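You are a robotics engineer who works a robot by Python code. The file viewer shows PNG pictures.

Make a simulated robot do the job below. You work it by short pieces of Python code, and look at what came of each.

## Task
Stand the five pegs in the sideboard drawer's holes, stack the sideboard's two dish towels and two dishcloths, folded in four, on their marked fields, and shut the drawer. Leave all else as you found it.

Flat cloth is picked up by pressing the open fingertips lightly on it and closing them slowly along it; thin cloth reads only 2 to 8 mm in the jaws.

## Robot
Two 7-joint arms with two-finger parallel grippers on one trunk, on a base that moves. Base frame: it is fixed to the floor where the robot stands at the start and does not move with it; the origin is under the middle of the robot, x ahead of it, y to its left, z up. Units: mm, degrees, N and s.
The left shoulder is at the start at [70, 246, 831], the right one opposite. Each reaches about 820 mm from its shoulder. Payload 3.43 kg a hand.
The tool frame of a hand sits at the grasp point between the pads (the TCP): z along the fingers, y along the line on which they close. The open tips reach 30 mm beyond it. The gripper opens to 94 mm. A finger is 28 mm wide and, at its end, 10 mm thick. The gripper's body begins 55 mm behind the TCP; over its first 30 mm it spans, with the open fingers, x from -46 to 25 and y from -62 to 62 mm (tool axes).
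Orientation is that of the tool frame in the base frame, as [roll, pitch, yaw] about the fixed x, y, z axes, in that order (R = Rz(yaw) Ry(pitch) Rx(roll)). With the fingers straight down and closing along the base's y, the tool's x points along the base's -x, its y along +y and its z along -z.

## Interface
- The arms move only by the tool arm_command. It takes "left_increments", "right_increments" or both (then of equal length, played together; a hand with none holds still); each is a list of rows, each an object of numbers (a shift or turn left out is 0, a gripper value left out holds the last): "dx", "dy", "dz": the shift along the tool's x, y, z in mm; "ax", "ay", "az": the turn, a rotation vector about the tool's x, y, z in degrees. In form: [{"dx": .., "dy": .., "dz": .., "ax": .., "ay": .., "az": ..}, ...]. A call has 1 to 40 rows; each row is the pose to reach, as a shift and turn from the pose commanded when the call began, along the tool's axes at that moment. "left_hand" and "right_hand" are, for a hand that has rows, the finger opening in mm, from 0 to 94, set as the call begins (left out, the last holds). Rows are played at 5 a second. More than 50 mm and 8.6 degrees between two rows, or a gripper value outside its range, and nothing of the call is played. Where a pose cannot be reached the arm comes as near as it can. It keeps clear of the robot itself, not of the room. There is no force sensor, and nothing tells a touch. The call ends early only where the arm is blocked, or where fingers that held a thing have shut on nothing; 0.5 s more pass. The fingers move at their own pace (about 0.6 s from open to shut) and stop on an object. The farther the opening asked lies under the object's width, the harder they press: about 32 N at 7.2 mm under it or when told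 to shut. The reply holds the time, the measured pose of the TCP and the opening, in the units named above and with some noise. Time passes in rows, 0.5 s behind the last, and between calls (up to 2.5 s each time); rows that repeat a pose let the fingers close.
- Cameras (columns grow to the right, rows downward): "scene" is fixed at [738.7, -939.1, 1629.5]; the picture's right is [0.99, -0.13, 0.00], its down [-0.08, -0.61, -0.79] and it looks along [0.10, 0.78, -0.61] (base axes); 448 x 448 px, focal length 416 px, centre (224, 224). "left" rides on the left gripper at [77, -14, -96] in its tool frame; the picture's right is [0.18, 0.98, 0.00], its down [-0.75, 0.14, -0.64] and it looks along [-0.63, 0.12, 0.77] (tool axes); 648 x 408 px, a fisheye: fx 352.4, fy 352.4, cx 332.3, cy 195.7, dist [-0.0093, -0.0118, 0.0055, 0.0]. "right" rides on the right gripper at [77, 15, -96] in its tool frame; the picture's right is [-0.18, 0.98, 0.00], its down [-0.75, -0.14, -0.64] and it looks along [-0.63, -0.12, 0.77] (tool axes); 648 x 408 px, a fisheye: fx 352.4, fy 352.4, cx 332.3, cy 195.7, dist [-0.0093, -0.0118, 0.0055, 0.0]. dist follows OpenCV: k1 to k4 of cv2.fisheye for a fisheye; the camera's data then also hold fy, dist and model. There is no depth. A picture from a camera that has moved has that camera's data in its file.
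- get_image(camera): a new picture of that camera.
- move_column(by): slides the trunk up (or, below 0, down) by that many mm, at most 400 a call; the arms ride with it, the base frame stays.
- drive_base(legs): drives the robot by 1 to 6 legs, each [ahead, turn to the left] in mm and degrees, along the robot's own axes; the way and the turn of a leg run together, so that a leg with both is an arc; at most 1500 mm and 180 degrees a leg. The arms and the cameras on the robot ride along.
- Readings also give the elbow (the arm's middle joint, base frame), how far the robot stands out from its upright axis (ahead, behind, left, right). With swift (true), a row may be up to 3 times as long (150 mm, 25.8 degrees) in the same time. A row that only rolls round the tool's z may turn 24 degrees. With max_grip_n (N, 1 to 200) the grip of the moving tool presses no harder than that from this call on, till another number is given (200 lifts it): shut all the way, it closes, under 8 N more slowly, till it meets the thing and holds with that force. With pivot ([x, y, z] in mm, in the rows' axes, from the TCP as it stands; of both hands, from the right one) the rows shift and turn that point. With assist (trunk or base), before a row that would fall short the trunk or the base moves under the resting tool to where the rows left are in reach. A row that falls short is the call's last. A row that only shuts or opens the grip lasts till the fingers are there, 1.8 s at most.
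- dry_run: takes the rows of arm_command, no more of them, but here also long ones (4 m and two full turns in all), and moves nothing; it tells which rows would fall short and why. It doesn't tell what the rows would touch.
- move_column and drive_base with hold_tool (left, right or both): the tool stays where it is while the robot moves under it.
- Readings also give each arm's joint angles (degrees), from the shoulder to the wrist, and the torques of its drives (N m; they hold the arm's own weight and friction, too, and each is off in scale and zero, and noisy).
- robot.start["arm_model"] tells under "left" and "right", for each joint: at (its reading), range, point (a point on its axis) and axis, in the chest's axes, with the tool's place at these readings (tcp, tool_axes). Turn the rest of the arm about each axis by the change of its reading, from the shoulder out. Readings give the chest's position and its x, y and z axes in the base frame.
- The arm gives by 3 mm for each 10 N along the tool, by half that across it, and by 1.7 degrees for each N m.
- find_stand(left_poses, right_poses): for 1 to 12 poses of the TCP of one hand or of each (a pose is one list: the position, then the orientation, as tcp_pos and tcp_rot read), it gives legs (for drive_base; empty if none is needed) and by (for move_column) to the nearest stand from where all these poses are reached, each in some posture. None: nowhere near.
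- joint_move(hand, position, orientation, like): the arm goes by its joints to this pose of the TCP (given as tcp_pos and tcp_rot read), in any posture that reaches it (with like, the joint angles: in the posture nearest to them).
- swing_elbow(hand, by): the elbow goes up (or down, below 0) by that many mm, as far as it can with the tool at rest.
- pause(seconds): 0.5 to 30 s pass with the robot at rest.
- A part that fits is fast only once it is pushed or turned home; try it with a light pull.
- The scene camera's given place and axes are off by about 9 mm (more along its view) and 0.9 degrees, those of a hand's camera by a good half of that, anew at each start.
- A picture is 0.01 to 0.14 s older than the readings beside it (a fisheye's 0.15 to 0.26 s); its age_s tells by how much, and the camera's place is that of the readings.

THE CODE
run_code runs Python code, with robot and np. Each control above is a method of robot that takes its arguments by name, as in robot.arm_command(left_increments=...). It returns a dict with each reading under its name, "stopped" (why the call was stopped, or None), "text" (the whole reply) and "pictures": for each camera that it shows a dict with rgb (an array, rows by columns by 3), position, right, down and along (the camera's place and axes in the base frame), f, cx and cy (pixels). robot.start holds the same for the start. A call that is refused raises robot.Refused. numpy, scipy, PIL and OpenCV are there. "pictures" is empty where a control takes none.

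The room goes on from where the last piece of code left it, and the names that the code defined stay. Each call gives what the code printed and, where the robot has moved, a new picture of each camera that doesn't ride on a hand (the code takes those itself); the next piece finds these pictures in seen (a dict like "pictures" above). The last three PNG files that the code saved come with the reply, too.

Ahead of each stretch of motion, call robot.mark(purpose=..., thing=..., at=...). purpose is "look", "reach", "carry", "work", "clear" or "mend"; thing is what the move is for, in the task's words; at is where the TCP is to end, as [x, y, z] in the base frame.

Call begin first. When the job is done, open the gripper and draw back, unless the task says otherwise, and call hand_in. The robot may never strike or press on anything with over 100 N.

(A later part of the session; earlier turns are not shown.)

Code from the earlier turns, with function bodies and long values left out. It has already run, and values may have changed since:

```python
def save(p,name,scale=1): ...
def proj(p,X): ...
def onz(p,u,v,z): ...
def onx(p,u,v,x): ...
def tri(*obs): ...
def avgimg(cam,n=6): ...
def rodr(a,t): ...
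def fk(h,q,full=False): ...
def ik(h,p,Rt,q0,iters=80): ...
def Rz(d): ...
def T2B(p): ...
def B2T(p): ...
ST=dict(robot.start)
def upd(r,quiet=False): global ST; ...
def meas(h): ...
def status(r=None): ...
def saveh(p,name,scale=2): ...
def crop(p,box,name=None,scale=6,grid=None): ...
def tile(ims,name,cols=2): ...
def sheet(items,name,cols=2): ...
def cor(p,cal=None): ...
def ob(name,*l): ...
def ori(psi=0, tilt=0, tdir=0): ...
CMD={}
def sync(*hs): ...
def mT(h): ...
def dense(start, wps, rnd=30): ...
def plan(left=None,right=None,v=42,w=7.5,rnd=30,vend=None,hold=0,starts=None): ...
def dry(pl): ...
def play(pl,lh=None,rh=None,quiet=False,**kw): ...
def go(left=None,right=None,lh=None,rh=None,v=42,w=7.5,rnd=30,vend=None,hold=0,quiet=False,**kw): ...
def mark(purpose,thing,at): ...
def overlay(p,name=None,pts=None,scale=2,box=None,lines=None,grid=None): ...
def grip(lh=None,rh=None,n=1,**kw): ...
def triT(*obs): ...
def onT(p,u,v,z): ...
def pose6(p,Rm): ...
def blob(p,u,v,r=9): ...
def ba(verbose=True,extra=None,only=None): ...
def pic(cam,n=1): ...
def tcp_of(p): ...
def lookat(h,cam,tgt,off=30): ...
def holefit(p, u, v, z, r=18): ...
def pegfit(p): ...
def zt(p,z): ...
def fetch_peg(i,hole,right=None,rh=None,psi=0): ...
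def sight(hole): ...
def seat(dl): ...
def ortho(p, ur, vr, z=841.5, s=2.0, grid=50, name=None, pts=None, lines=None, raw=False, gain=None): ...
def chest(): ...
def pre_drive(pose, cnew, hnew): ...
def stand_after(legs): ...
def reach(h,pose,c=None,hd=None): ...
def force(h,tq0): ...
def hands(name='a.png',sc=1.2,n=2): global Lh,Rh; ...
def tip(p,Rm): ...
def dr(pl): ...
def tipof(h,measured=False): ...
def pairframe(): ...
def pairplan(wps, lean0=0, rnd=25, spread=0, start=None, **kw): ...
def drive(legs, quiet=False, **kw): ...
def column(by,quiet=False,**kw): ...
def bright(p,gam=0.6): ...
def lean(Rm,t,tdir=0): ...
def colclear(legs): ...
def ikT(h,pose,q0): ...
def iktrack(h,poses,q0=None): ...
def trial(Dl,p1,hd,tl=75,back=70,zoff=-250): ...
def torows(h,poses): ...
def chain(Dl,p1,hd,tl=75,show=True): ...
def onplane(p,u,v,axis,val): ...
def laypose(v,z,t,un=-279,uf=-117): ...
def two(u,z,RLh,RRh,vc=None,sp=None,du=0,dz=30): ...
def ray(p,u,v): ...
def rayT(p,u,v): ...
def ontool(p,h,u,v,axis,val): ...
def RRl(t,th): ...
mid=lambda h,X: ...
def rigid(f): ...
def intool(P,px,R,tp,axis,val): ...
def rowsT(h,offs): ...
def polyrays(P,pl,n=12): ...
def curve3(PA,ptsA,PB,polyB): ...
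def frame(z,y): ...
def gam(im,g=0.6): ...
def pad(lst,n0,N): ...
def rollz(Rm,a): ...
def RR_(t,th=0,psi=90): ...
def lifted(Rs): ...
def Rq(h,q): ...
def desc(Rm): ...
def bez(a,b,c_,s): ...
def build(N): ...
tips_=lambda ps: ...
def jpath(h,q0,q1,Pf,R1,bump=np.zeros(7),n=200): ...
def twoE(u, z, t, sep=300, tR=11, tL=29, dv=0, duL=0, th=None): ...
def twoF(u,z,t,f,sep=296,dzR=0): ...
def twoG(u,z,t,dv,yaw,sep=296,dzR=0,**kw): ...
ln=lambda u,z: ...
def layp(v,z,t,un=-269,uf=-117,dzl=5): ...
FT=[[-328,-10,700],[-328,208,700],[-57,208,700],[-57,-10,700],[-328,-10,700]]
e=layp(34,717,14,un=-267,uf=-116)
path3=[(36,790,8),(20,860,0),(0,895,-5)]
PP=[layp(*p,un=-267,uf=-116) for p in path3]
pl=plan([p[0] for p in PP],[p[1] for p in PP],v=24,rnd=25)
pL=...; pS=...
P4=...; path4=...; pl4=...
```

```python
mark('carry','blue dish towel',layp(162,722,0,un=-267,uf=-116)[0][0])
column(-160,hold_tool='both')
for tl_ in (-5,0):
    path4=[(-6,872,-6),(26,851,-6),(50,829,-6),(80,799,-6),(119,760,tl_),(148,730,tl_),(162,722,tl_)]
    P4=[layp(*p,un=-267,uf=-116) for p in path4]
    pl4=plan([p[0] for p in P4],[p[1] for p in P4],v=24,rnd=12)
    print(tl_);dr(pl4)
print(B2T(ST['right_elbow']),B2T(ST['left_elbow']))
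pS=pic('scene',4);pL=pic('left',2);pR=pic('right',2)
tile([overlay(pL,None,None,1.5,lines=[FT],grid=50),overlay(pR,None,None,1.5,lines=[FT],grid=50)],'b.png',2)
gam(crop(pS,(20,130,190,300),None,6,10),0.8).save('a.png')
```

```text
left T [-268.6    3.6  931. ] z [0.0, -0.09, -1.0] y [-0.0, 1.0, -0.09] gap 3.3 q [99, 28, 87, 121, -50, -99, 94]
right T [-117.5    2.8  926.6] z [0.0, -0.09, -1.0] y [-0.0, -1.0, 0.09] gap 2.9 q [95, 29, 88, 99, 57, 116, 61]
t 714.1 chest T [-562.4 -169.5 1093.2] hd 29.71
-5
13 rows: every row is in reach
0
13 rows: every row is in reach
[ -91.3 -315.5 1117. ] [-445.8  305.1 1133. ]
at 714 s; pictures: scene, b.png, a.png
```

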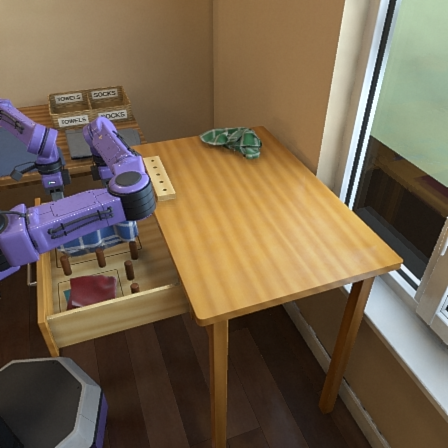

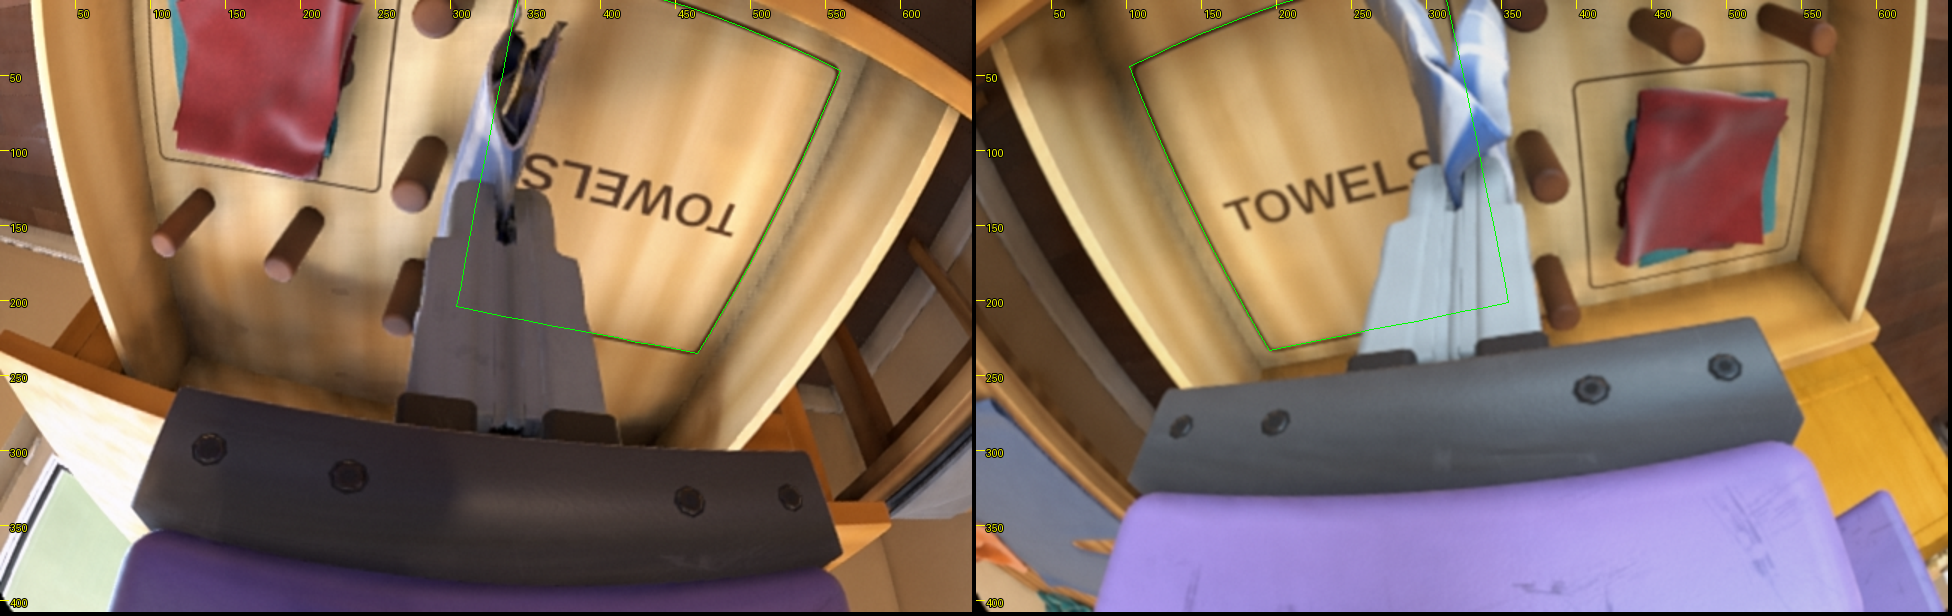

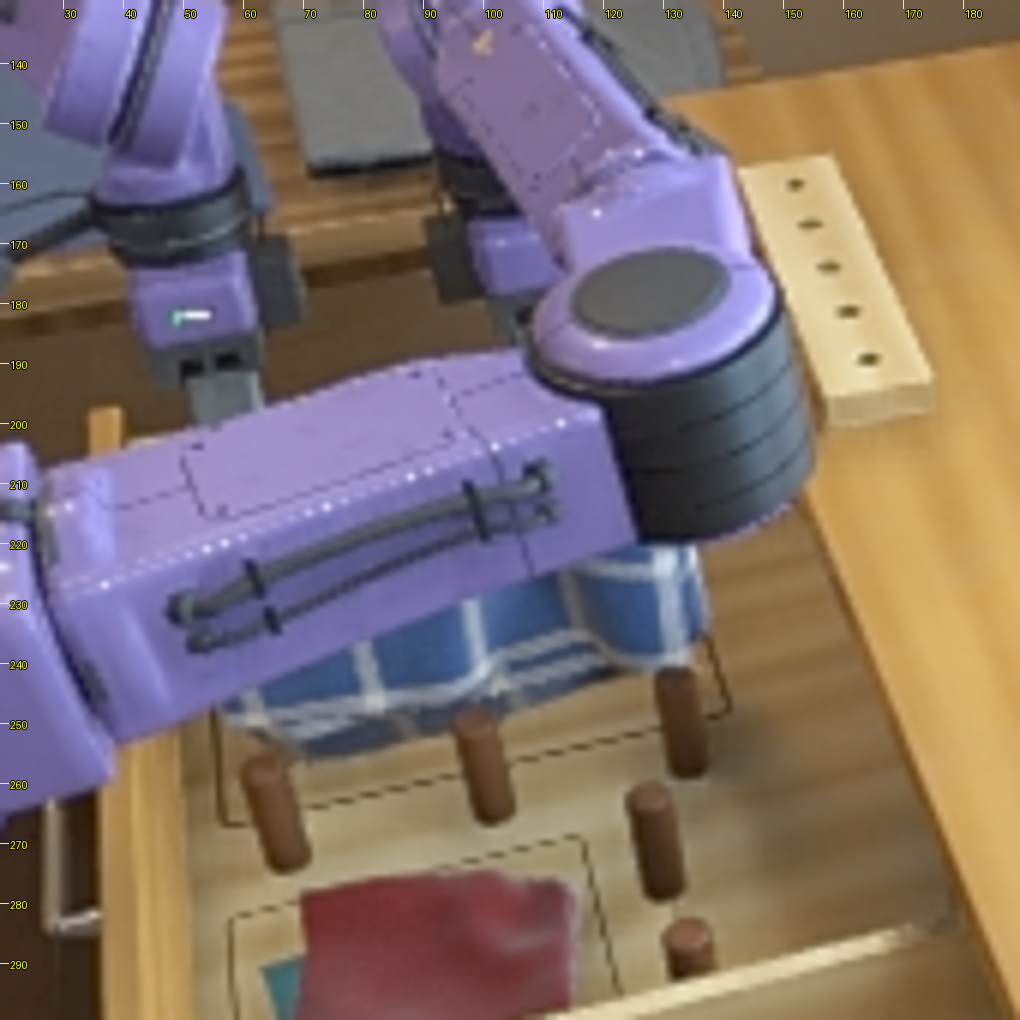

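```python
path4=[(-10,868,-8),(22,847,-9),(48,827,-9),(80,799,-8),(119,760,-6),(148,730,-5),(162,722,-5)]
P4=[layp(*p,un=-267,uf=-116) for p in path4]
pl=plan([p[0] for p in P4[:4]],[p[1] for p in P4[:4]],v=17,rnd=8)
if dr(pl):
    play(pl)
    pS=pic('scene',4);pL=pic('left',2);pR=pic('right',2)
    tile([overlay(pL,None,None,1.5,lines=[FT],grid=50),overlay(pR,None,None,1.5,lines=[FT],grid=50)],'b.png',2)
    gam(crop(pS,(20,130,190,300),None,6,10),0.8).save('a.png')
```

```text
11 rows: every row is in reach
left T [-268.5   84.8  834.5] z [0.01, -0.14, -0.99] y [0.0, 0.99, -0.14] gap 3.3 q [84, 42, 84, 121, -67, -92, 76]
right T [-118.    84.8  828.9] z [0.01, -0.14, -0.99] y [-0.0, -0.99, 0.14] gap 2.9 q [86, 9, 83, 74, 54, 109, 60]
t 717.4 chest T [-562.5 -169.5 1092.4] hd 29.72
rows 11 err {'left': array([-1.5, -0.1,  0.8]), 'right': array([-2. ,  0.7,  0.2])} {'left': np.float64(0.41), 'right': np.float64(0.4)}
at 717 s; pictures: scene, b.png, a.png
```

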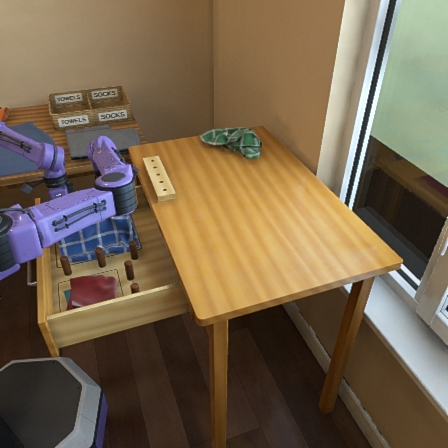

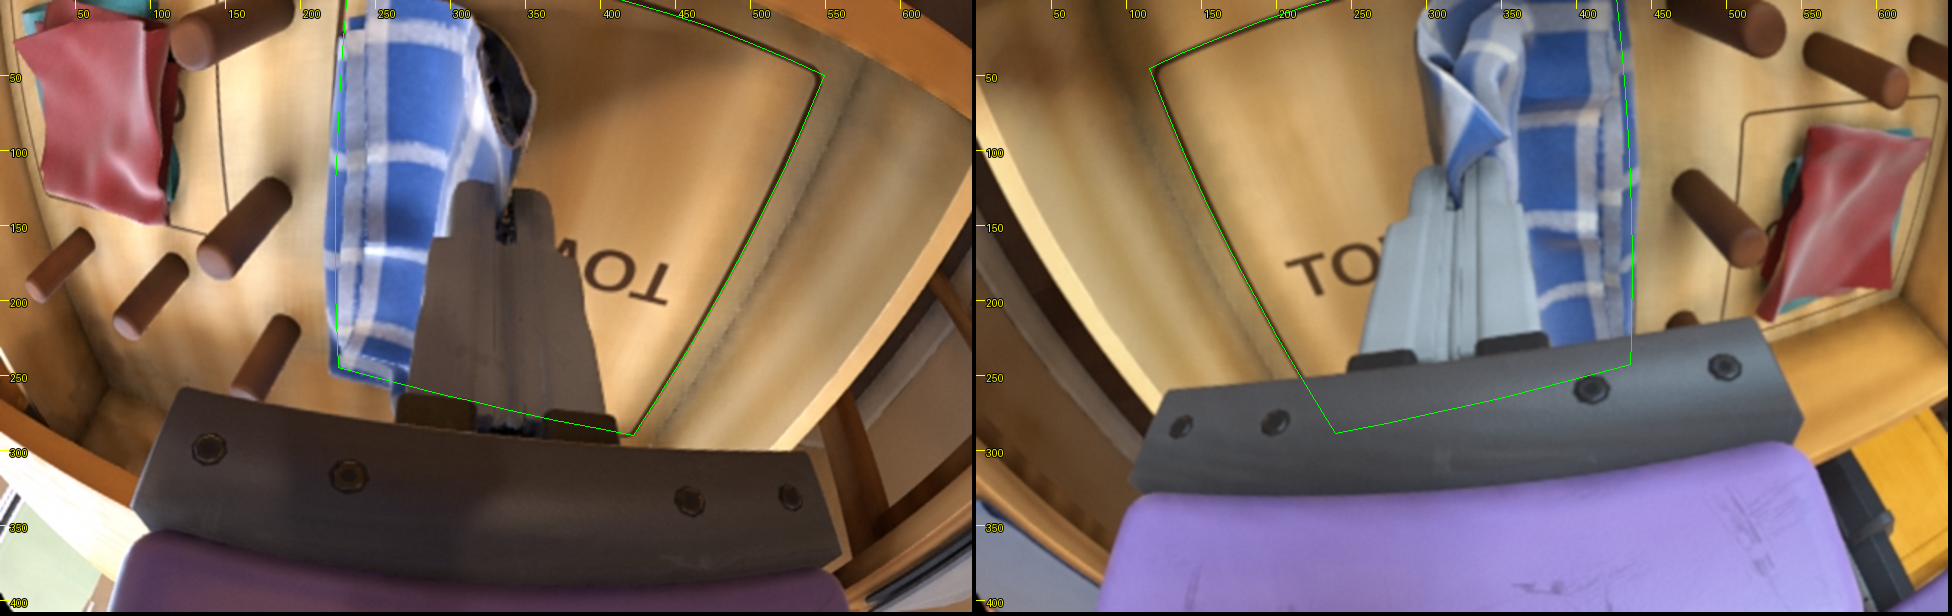

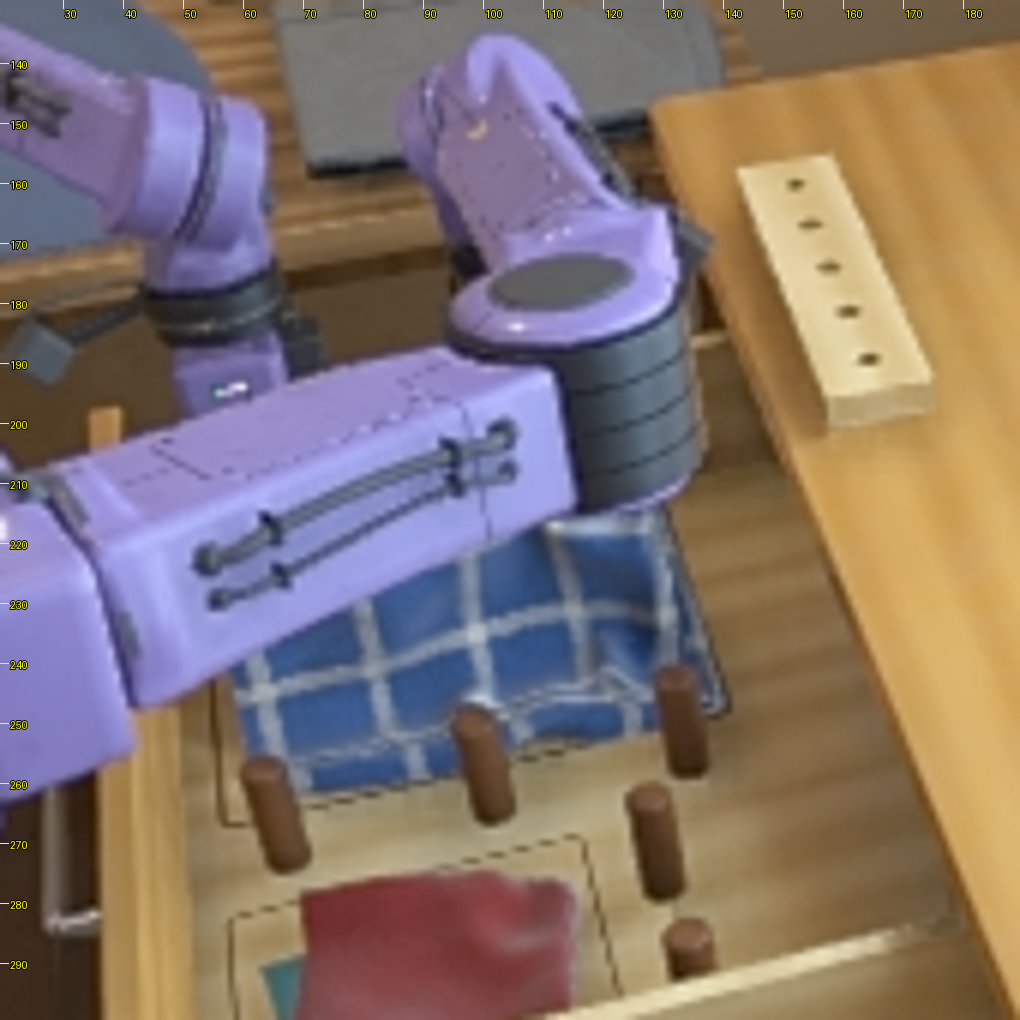

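```python
path5=[(122,760,-6),(152,730,-5),(167,721,-5)]
P5=[layp(*p,un=-271,uf=-120) for p in path5]
pl=plan([p[0] for p in P5],[p[1] for p in P5],v=20,rnd=10)
if dr(pl):
    play(pl)
    pS=pic('scene',4);pL=pic('left',2);pR=pic('right',2)
    tile([overlay(pL,None,None,1.5,lines=[FT]),overlay(pR,None,None,1.5,lines=[FT])],'b.png',2)
    a=ortho(pL,(-340,-140),(-40,240),z=706,s=3.3,grid=20)
    b=ortho(pR,(-240,-40),(-40,240),z=708,s=3.3,grid=20)
    tile([gam(a,0.8),gam(b,0.8)],'a.png',2)
    gam(crop(pS,(20,130,190,300),None,6,10),0.8).save('c.png')
```

```text
8 rows: every row is in reach
left T [-272.   169.8  756.7] z [0.01, -0.09, -1.0] y [0.0, 1.0, -0.09] gap 3.3 q [76, 50, 81, 113, -78, -86, 60]
right T [-122.1  170.4  751.5] z [0.0, -0.08, -1.0] y [-0.0, -1.0, 0.08] gap 2.9 q [75, -15, 83, 35, 54, 98, 52]
t 719.5 chest T [-562.7 -169.5 1093.2] hd 29.71
rows 8 err {'left': array([-1. , -0.2,  0.8]), 'right': array([-2.1,  0.8,  0.6])} {'left': np.float64(0.33), 'right': np.float64(0.3)}
at 719 s; pictures: scene, b.png, a.png, c.png
```

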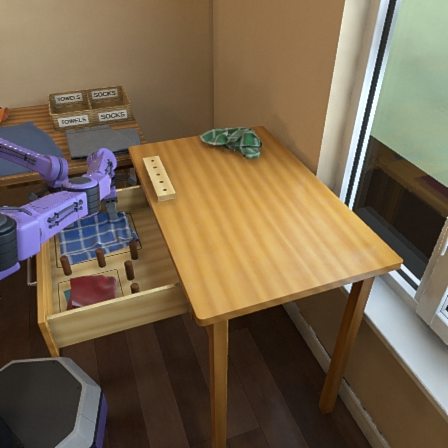

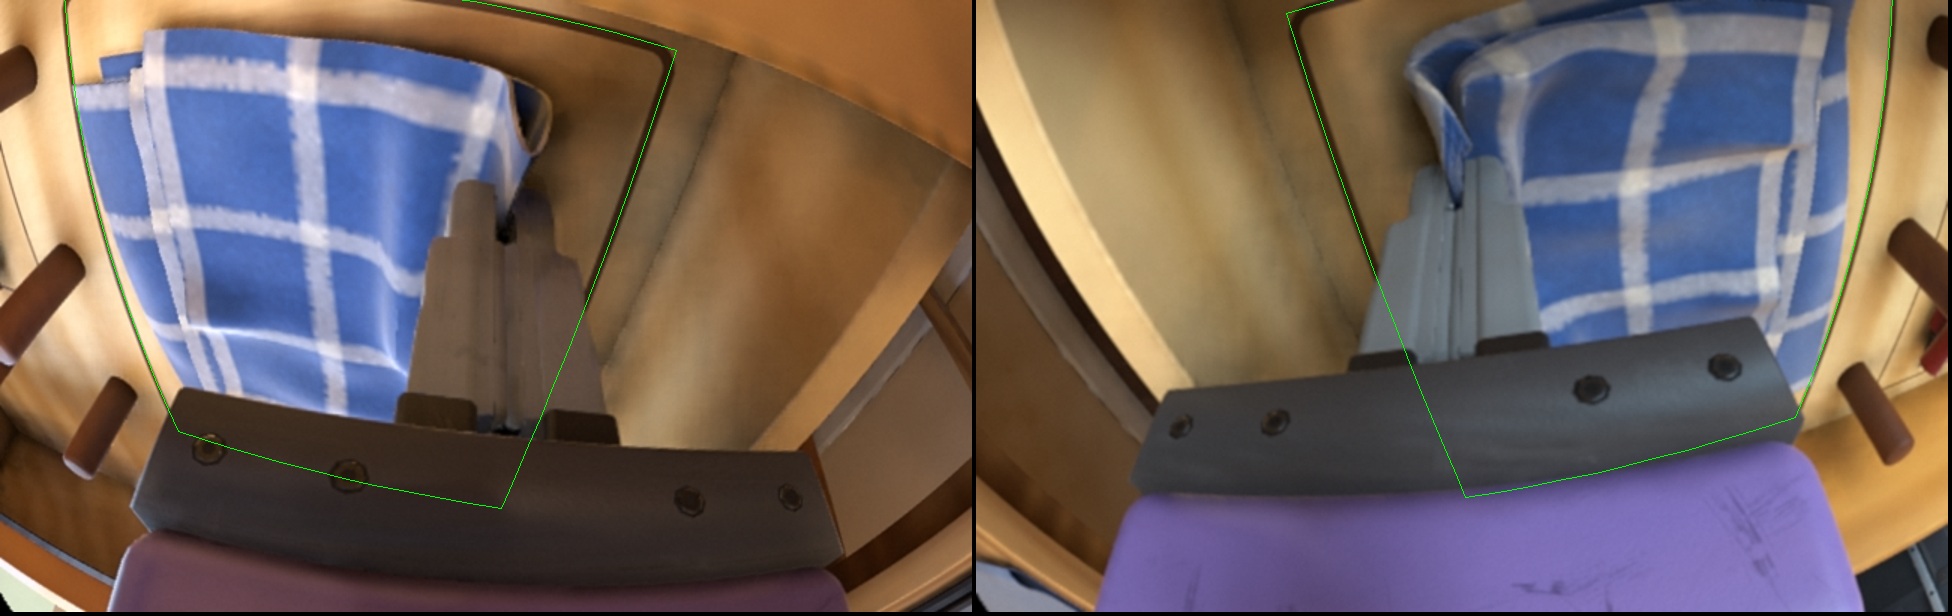

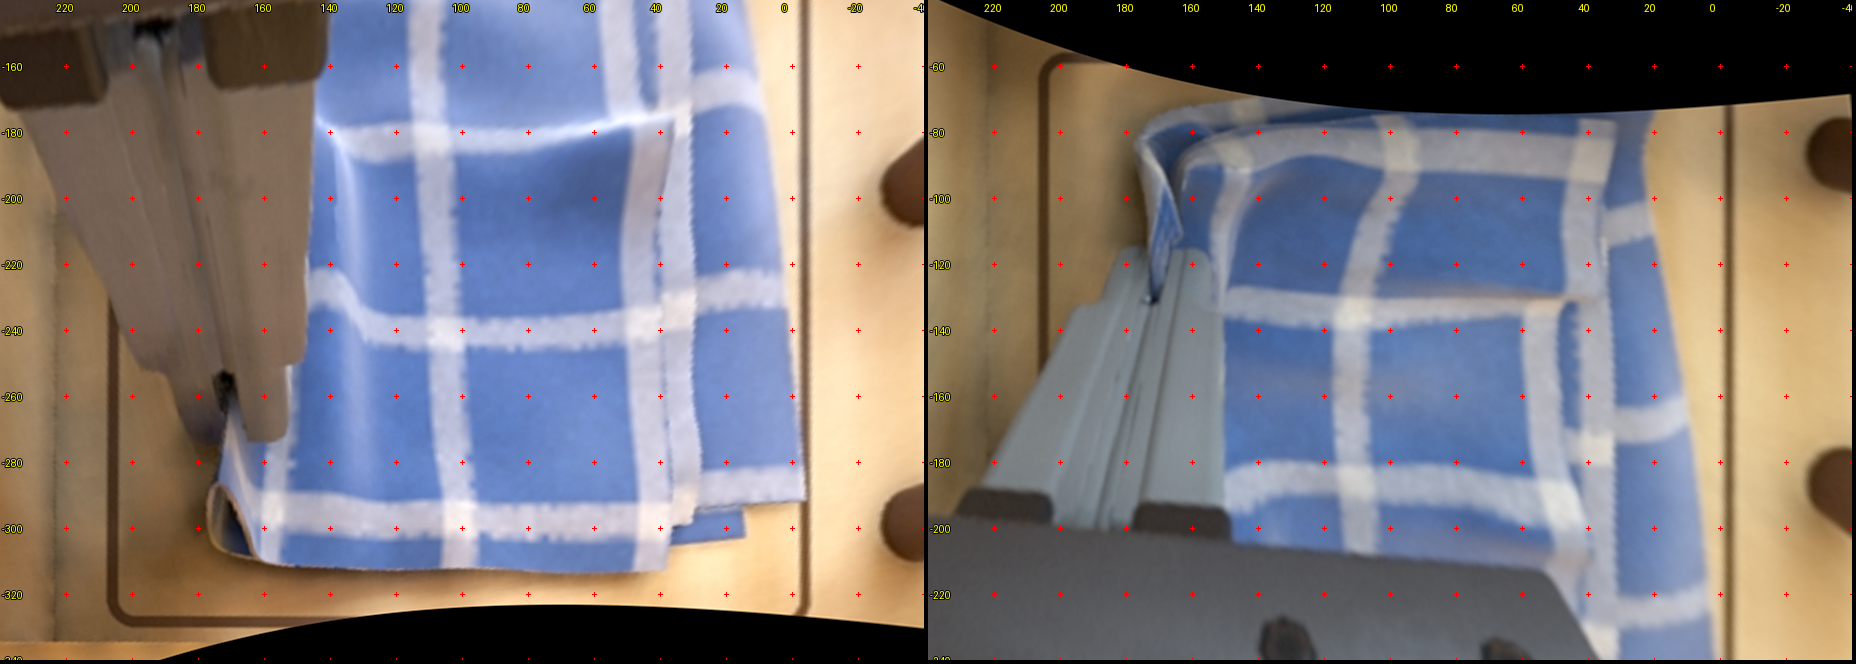

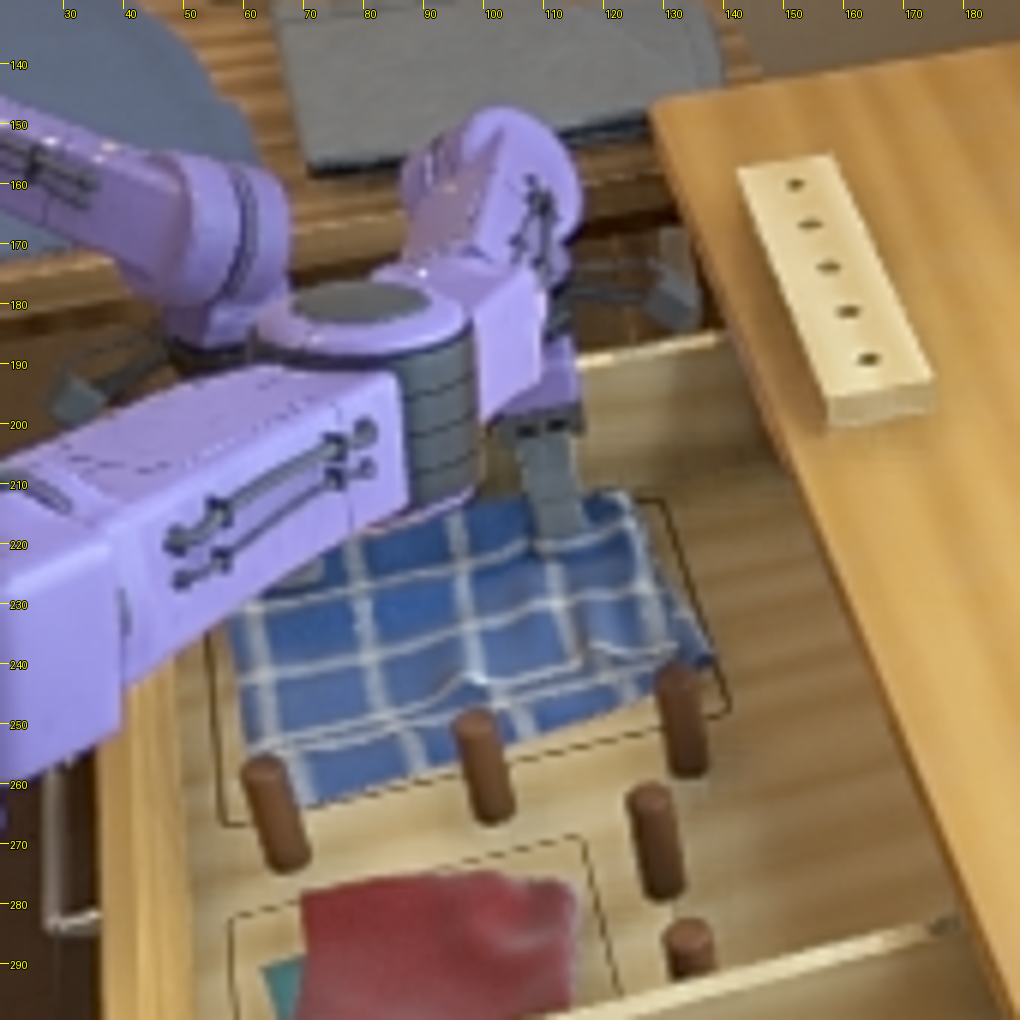

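```python
def skew(vn,zn,vf,zf,t,uc=-195.5,sep=151):
    dv=vf-vn;du=np.sqrt(sep**2-dv**2-(zf+5-zn)**2);yaw=np.degrees(np.arctan2(dv,du))
    return tip([uc-du/2,vn,zn],Rz(yaw)@ori(0,t,90)),tip([uc+du/2,vf,zf],Rz(yaw)@ori(180,t,90))
UP=[skew(140,747,142,742,-5,uc=-196),skew(85,797,98,785,-5,uc=-197),skew(30,848,60,822,-4,uc=-198),skew(-10,856,42,838,-2,uc=-199)]
pl=plan([p[0] for p in UP],[p[1] for p in UP],v=22,rnd=12)
if dr(pl):
    mark('mend','blue dish towel',UP[-1][0][0])
    play(pl)
    pS=pic('scene',4);pL=pic('left',2);pR=pic('right',2)
    tile([overlay(pL,None,None,1.5,lines=[FT],grid=50),overlay(pR,None,None,1.5,lines=[FT],grid=50)],'b.png',2)
    gam(crop(pS,(20,130,190,300),None,6,10),0.8).save('a.png')
```

```text
13 rows: every row is in reach
left T [-271.9   -9.5  886.4] z [0.01, -0.03, -1.0] y [-0.34, 0.94, -0.03] gap 3.3 q [97, 23, 82, 121, -59, -96, 117]
right T [-131.2   43.2  868. ] z [0.02, -0.03, -1.0] y [0.35, -0.94, 0.03] gap 2.9 q [90, 23, 85, 95, 56, 104, 49]
t 722.6 chest T [-562.6 -169.3 1093.5] hd 29.72
rows 13 err {'left': array([-2. , -0.5,  0.4]), 'right': array([-2.5,  0.2,  0. ])} {'left': np.float64(0.16), 'right': np.float64(0.45)}
at 723 s; pictures: scene, b.png, a.png
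```

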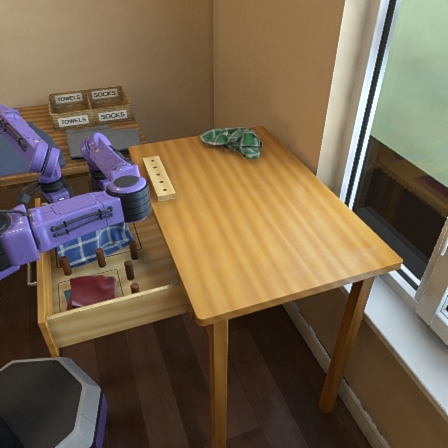

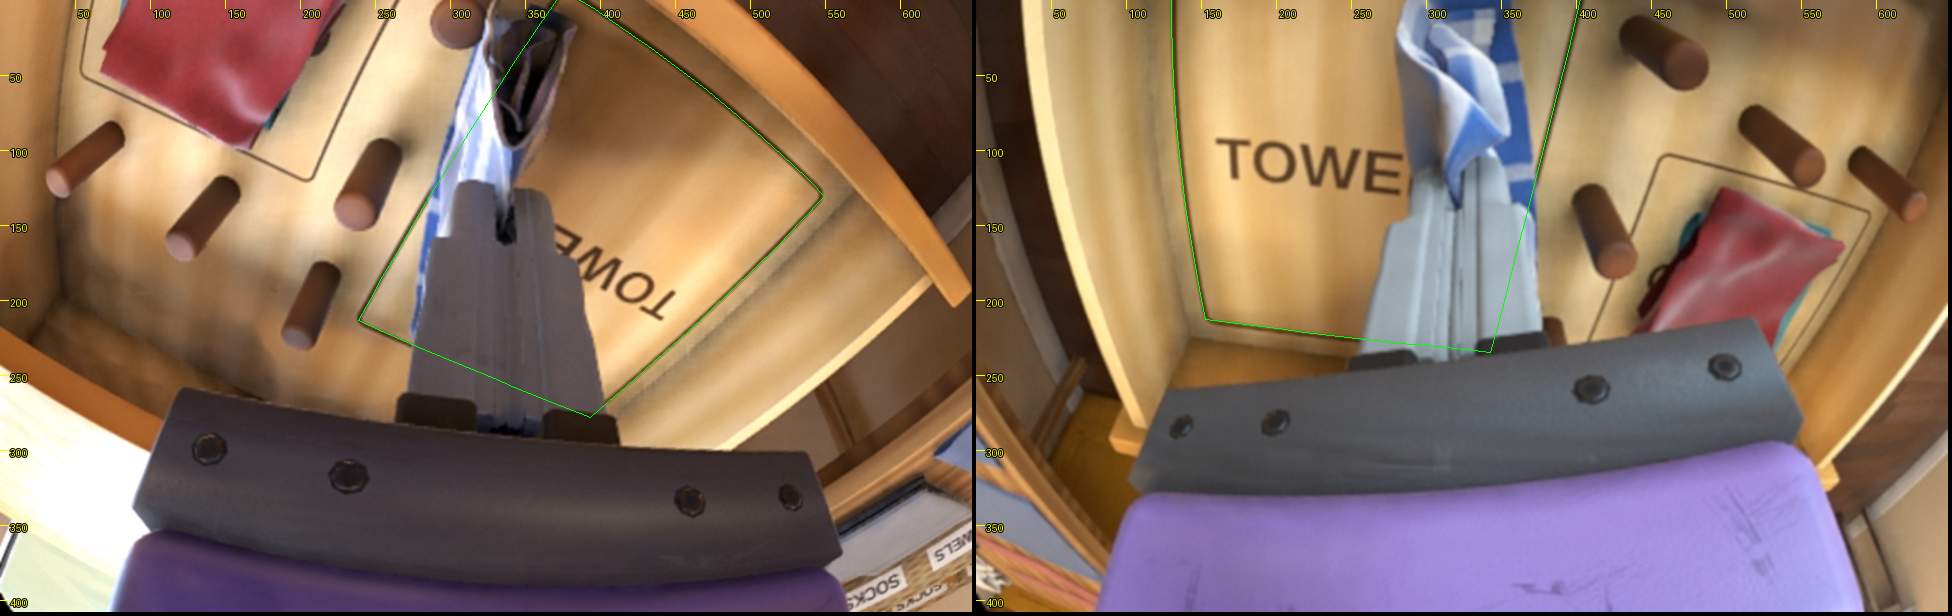

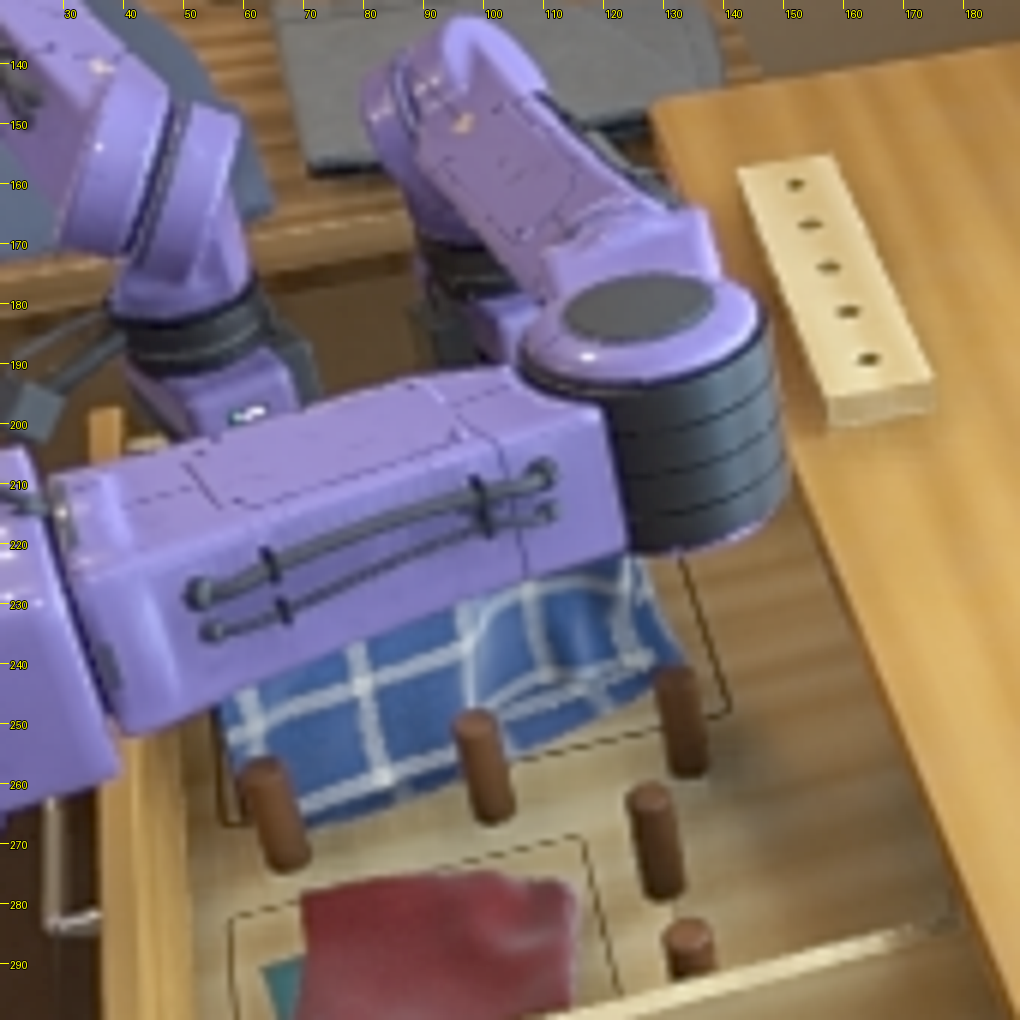

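```python
DN=[skew(14,836,56,825,-4,uc=-198),skew(52,800,80,800,-5,uc=-197),skew(98,760,115,762,-5,uc=-196),skew(140,731,146,730,-5,uc=-195.5),skew(166,724,166,721,-5,uc=-195.5)]
pl=plan([p[0] for p in DN],[p[1] for p in DN],v=20,rnd=10)
if dr(pl):
    mark('carry','blue dish towel',DN[-1][0][0])
    play(pl)
    pS=pic('scene',4);pL=pic('left',2);pR=pic('right',2)
    tile([overlay(pL,None,None,1.5,lines=[FT]),overlay(pR,None,None,1.5,lines=[FT])],'b.png',2)
    a=ortho(pL,(-340,-140),(-40,240),z=706,s=3.3,grid=20)
    b=ortho(pR,(-240,-40),(-40,240),z=708,s=3.3,grid=20)
    tile([gam(a,0.8),gam(b,0.8)],'a.png',2)
    gam(crop(pS,(20,130,190,300),None,6,10),0.8).save('c.png')
```

```text
14 rows: every row is in reach
left T [-272.   168.3  754.6] z [0.01, -0.09, -1.0] y [0.0, 1.0, -0.09] gap 3.3 q [76, 50, 80, 113, -78, -86, 60]
right T [-121.8  169.3  751.6] z [0.0, -0.08, -1.0] y [0.0, -1.0, 0.08] gap 2.9 q [76, -14, 82, 36, 54, 98, 52]
t 726.3 chest T [-562.5 -169.5 1093.1] hd 29.71
rows 14 err {'left': array([-1. , -0.3,  0.7]), 'right': array([-1.8,  0.7,  0.7])} {'left': np.float64(0.3), 'right': np.float64(0.22)}
at 726 s; pictures: scene, b.png, a.png, c.png
```

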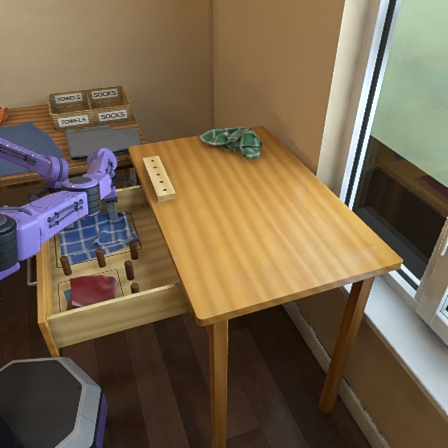

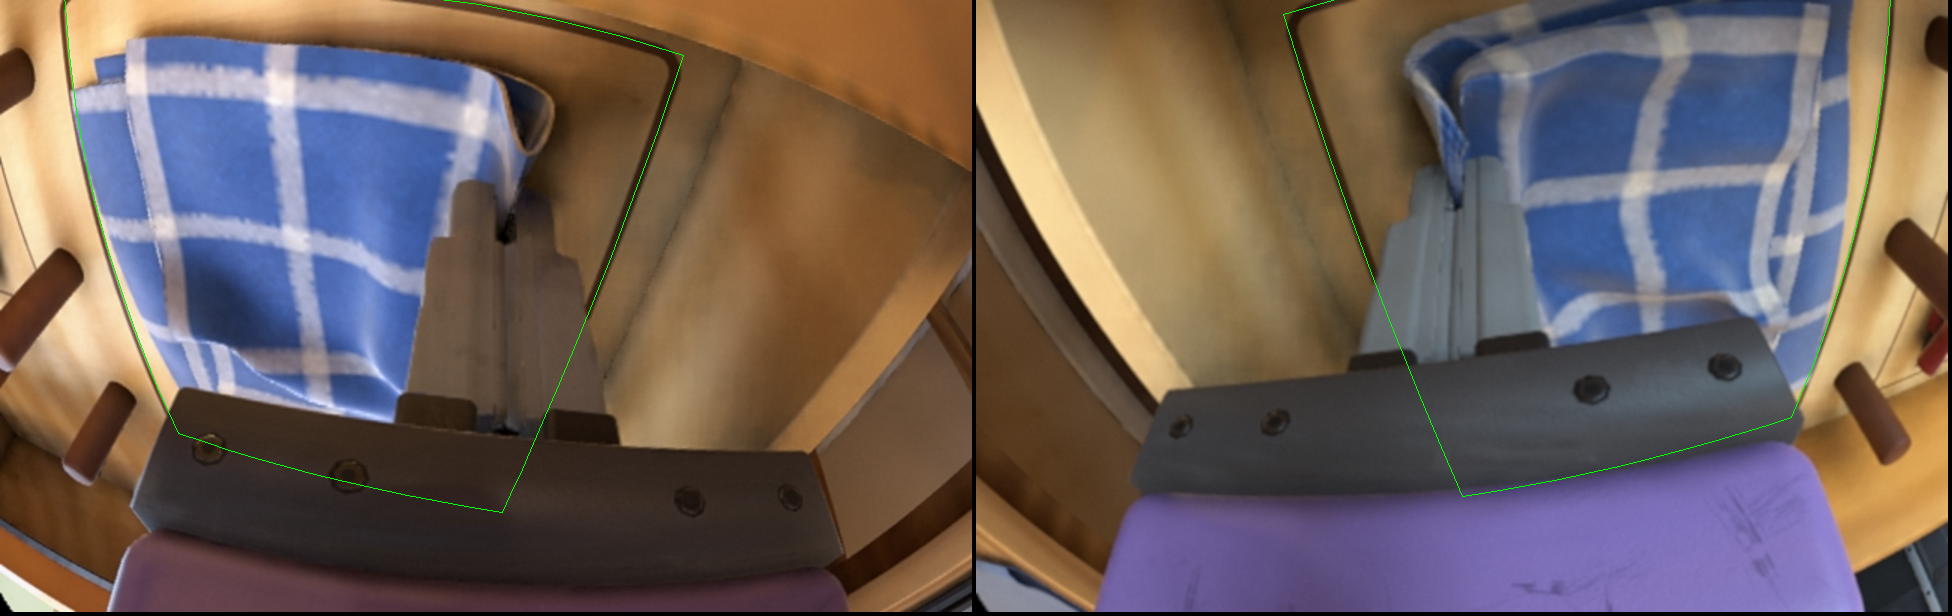

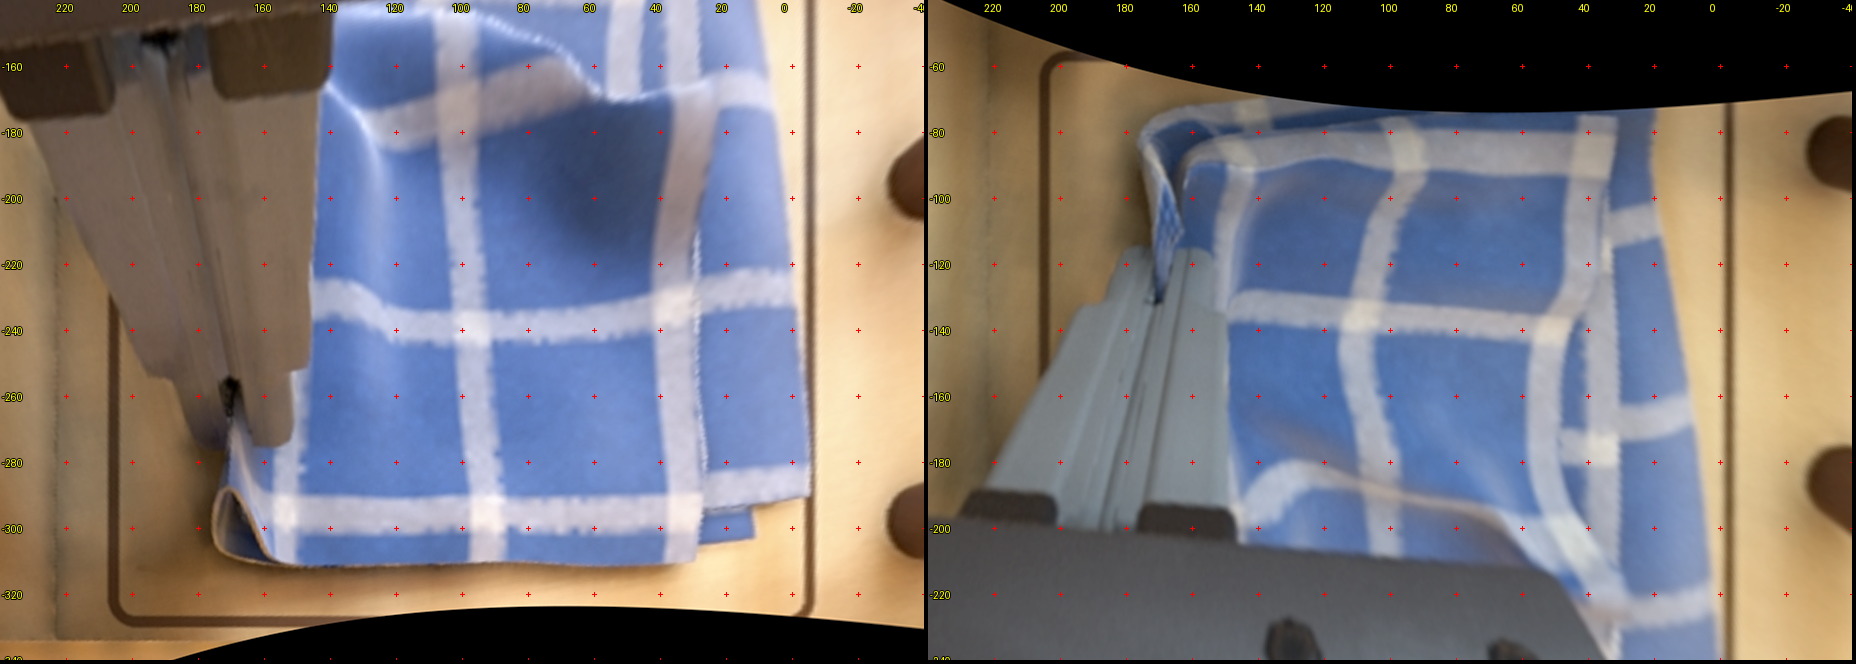

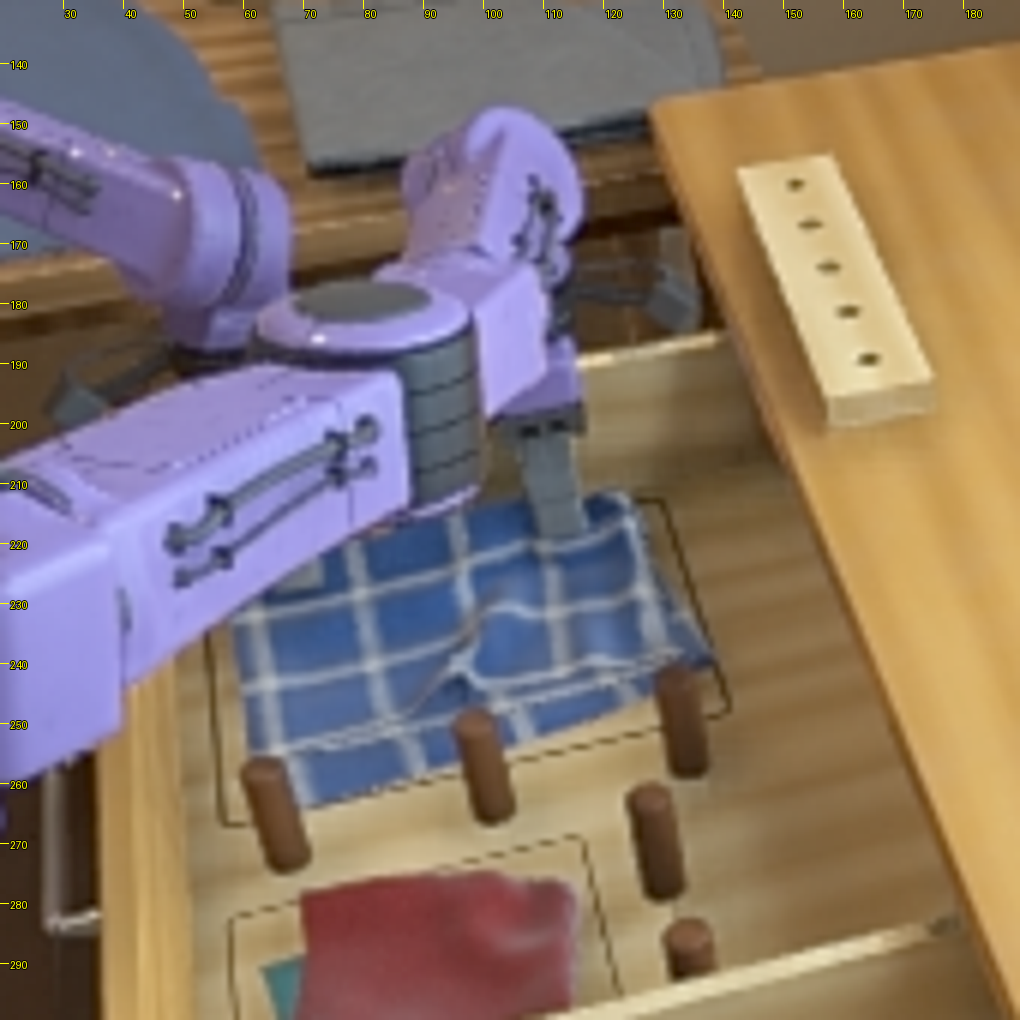

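```python
U=[skew(170,750,170,747,-4),skew(168,800,168,797,0)]
pl=plan([p[0] for p in U],[p[1] for p in U],v=20,rnd=10)
pl={h:[CMD[h]]*2+x for h,x in pl.items()}
if dr(pl):
    mark('clear','blue dish towel',U[-1][0][0])
    play(pl,lh=32,rh=32)
    pS=pic('scene',4);pL=pic('left',2);pR=pic('right',2)
    tile([overlay(pL,None,None,1.5,lines=[FT]),overlay(pR,None,None,1.5,lines=[FT])],'b.png',2)
    gam(crop(pS,(20,130,190,300),None,6,10),0.8).save('c.png')
```

```text
8 rows: every row is in reach
left T [-272.6  167.7  831.1] z [0.0, 0.0, -1.0] y [0.0, 1.0, 0.0] gap 32.3 q [87, 50, 81, 119, -68, -97, 70]
right T [-122.4  168.9  827.9] z [0.01, 0.01, -1.0] y [0.0, -1.0, -0.01] gap 31.9 q [83, -4, 86, 55, 55, 100, 58]
t 728.6 chest T [-562.5 -169.4 1093.5] hd 29.72
rows 8 err {'left': array([-1.6, -0.3,  1.1]), 'right': array([-2.3,  0.9,  0.9])} {'left': np.float64(0.3), 'right': np.float64(0.62)}
at 729 s; pictures: scene, b.png, c.png
```

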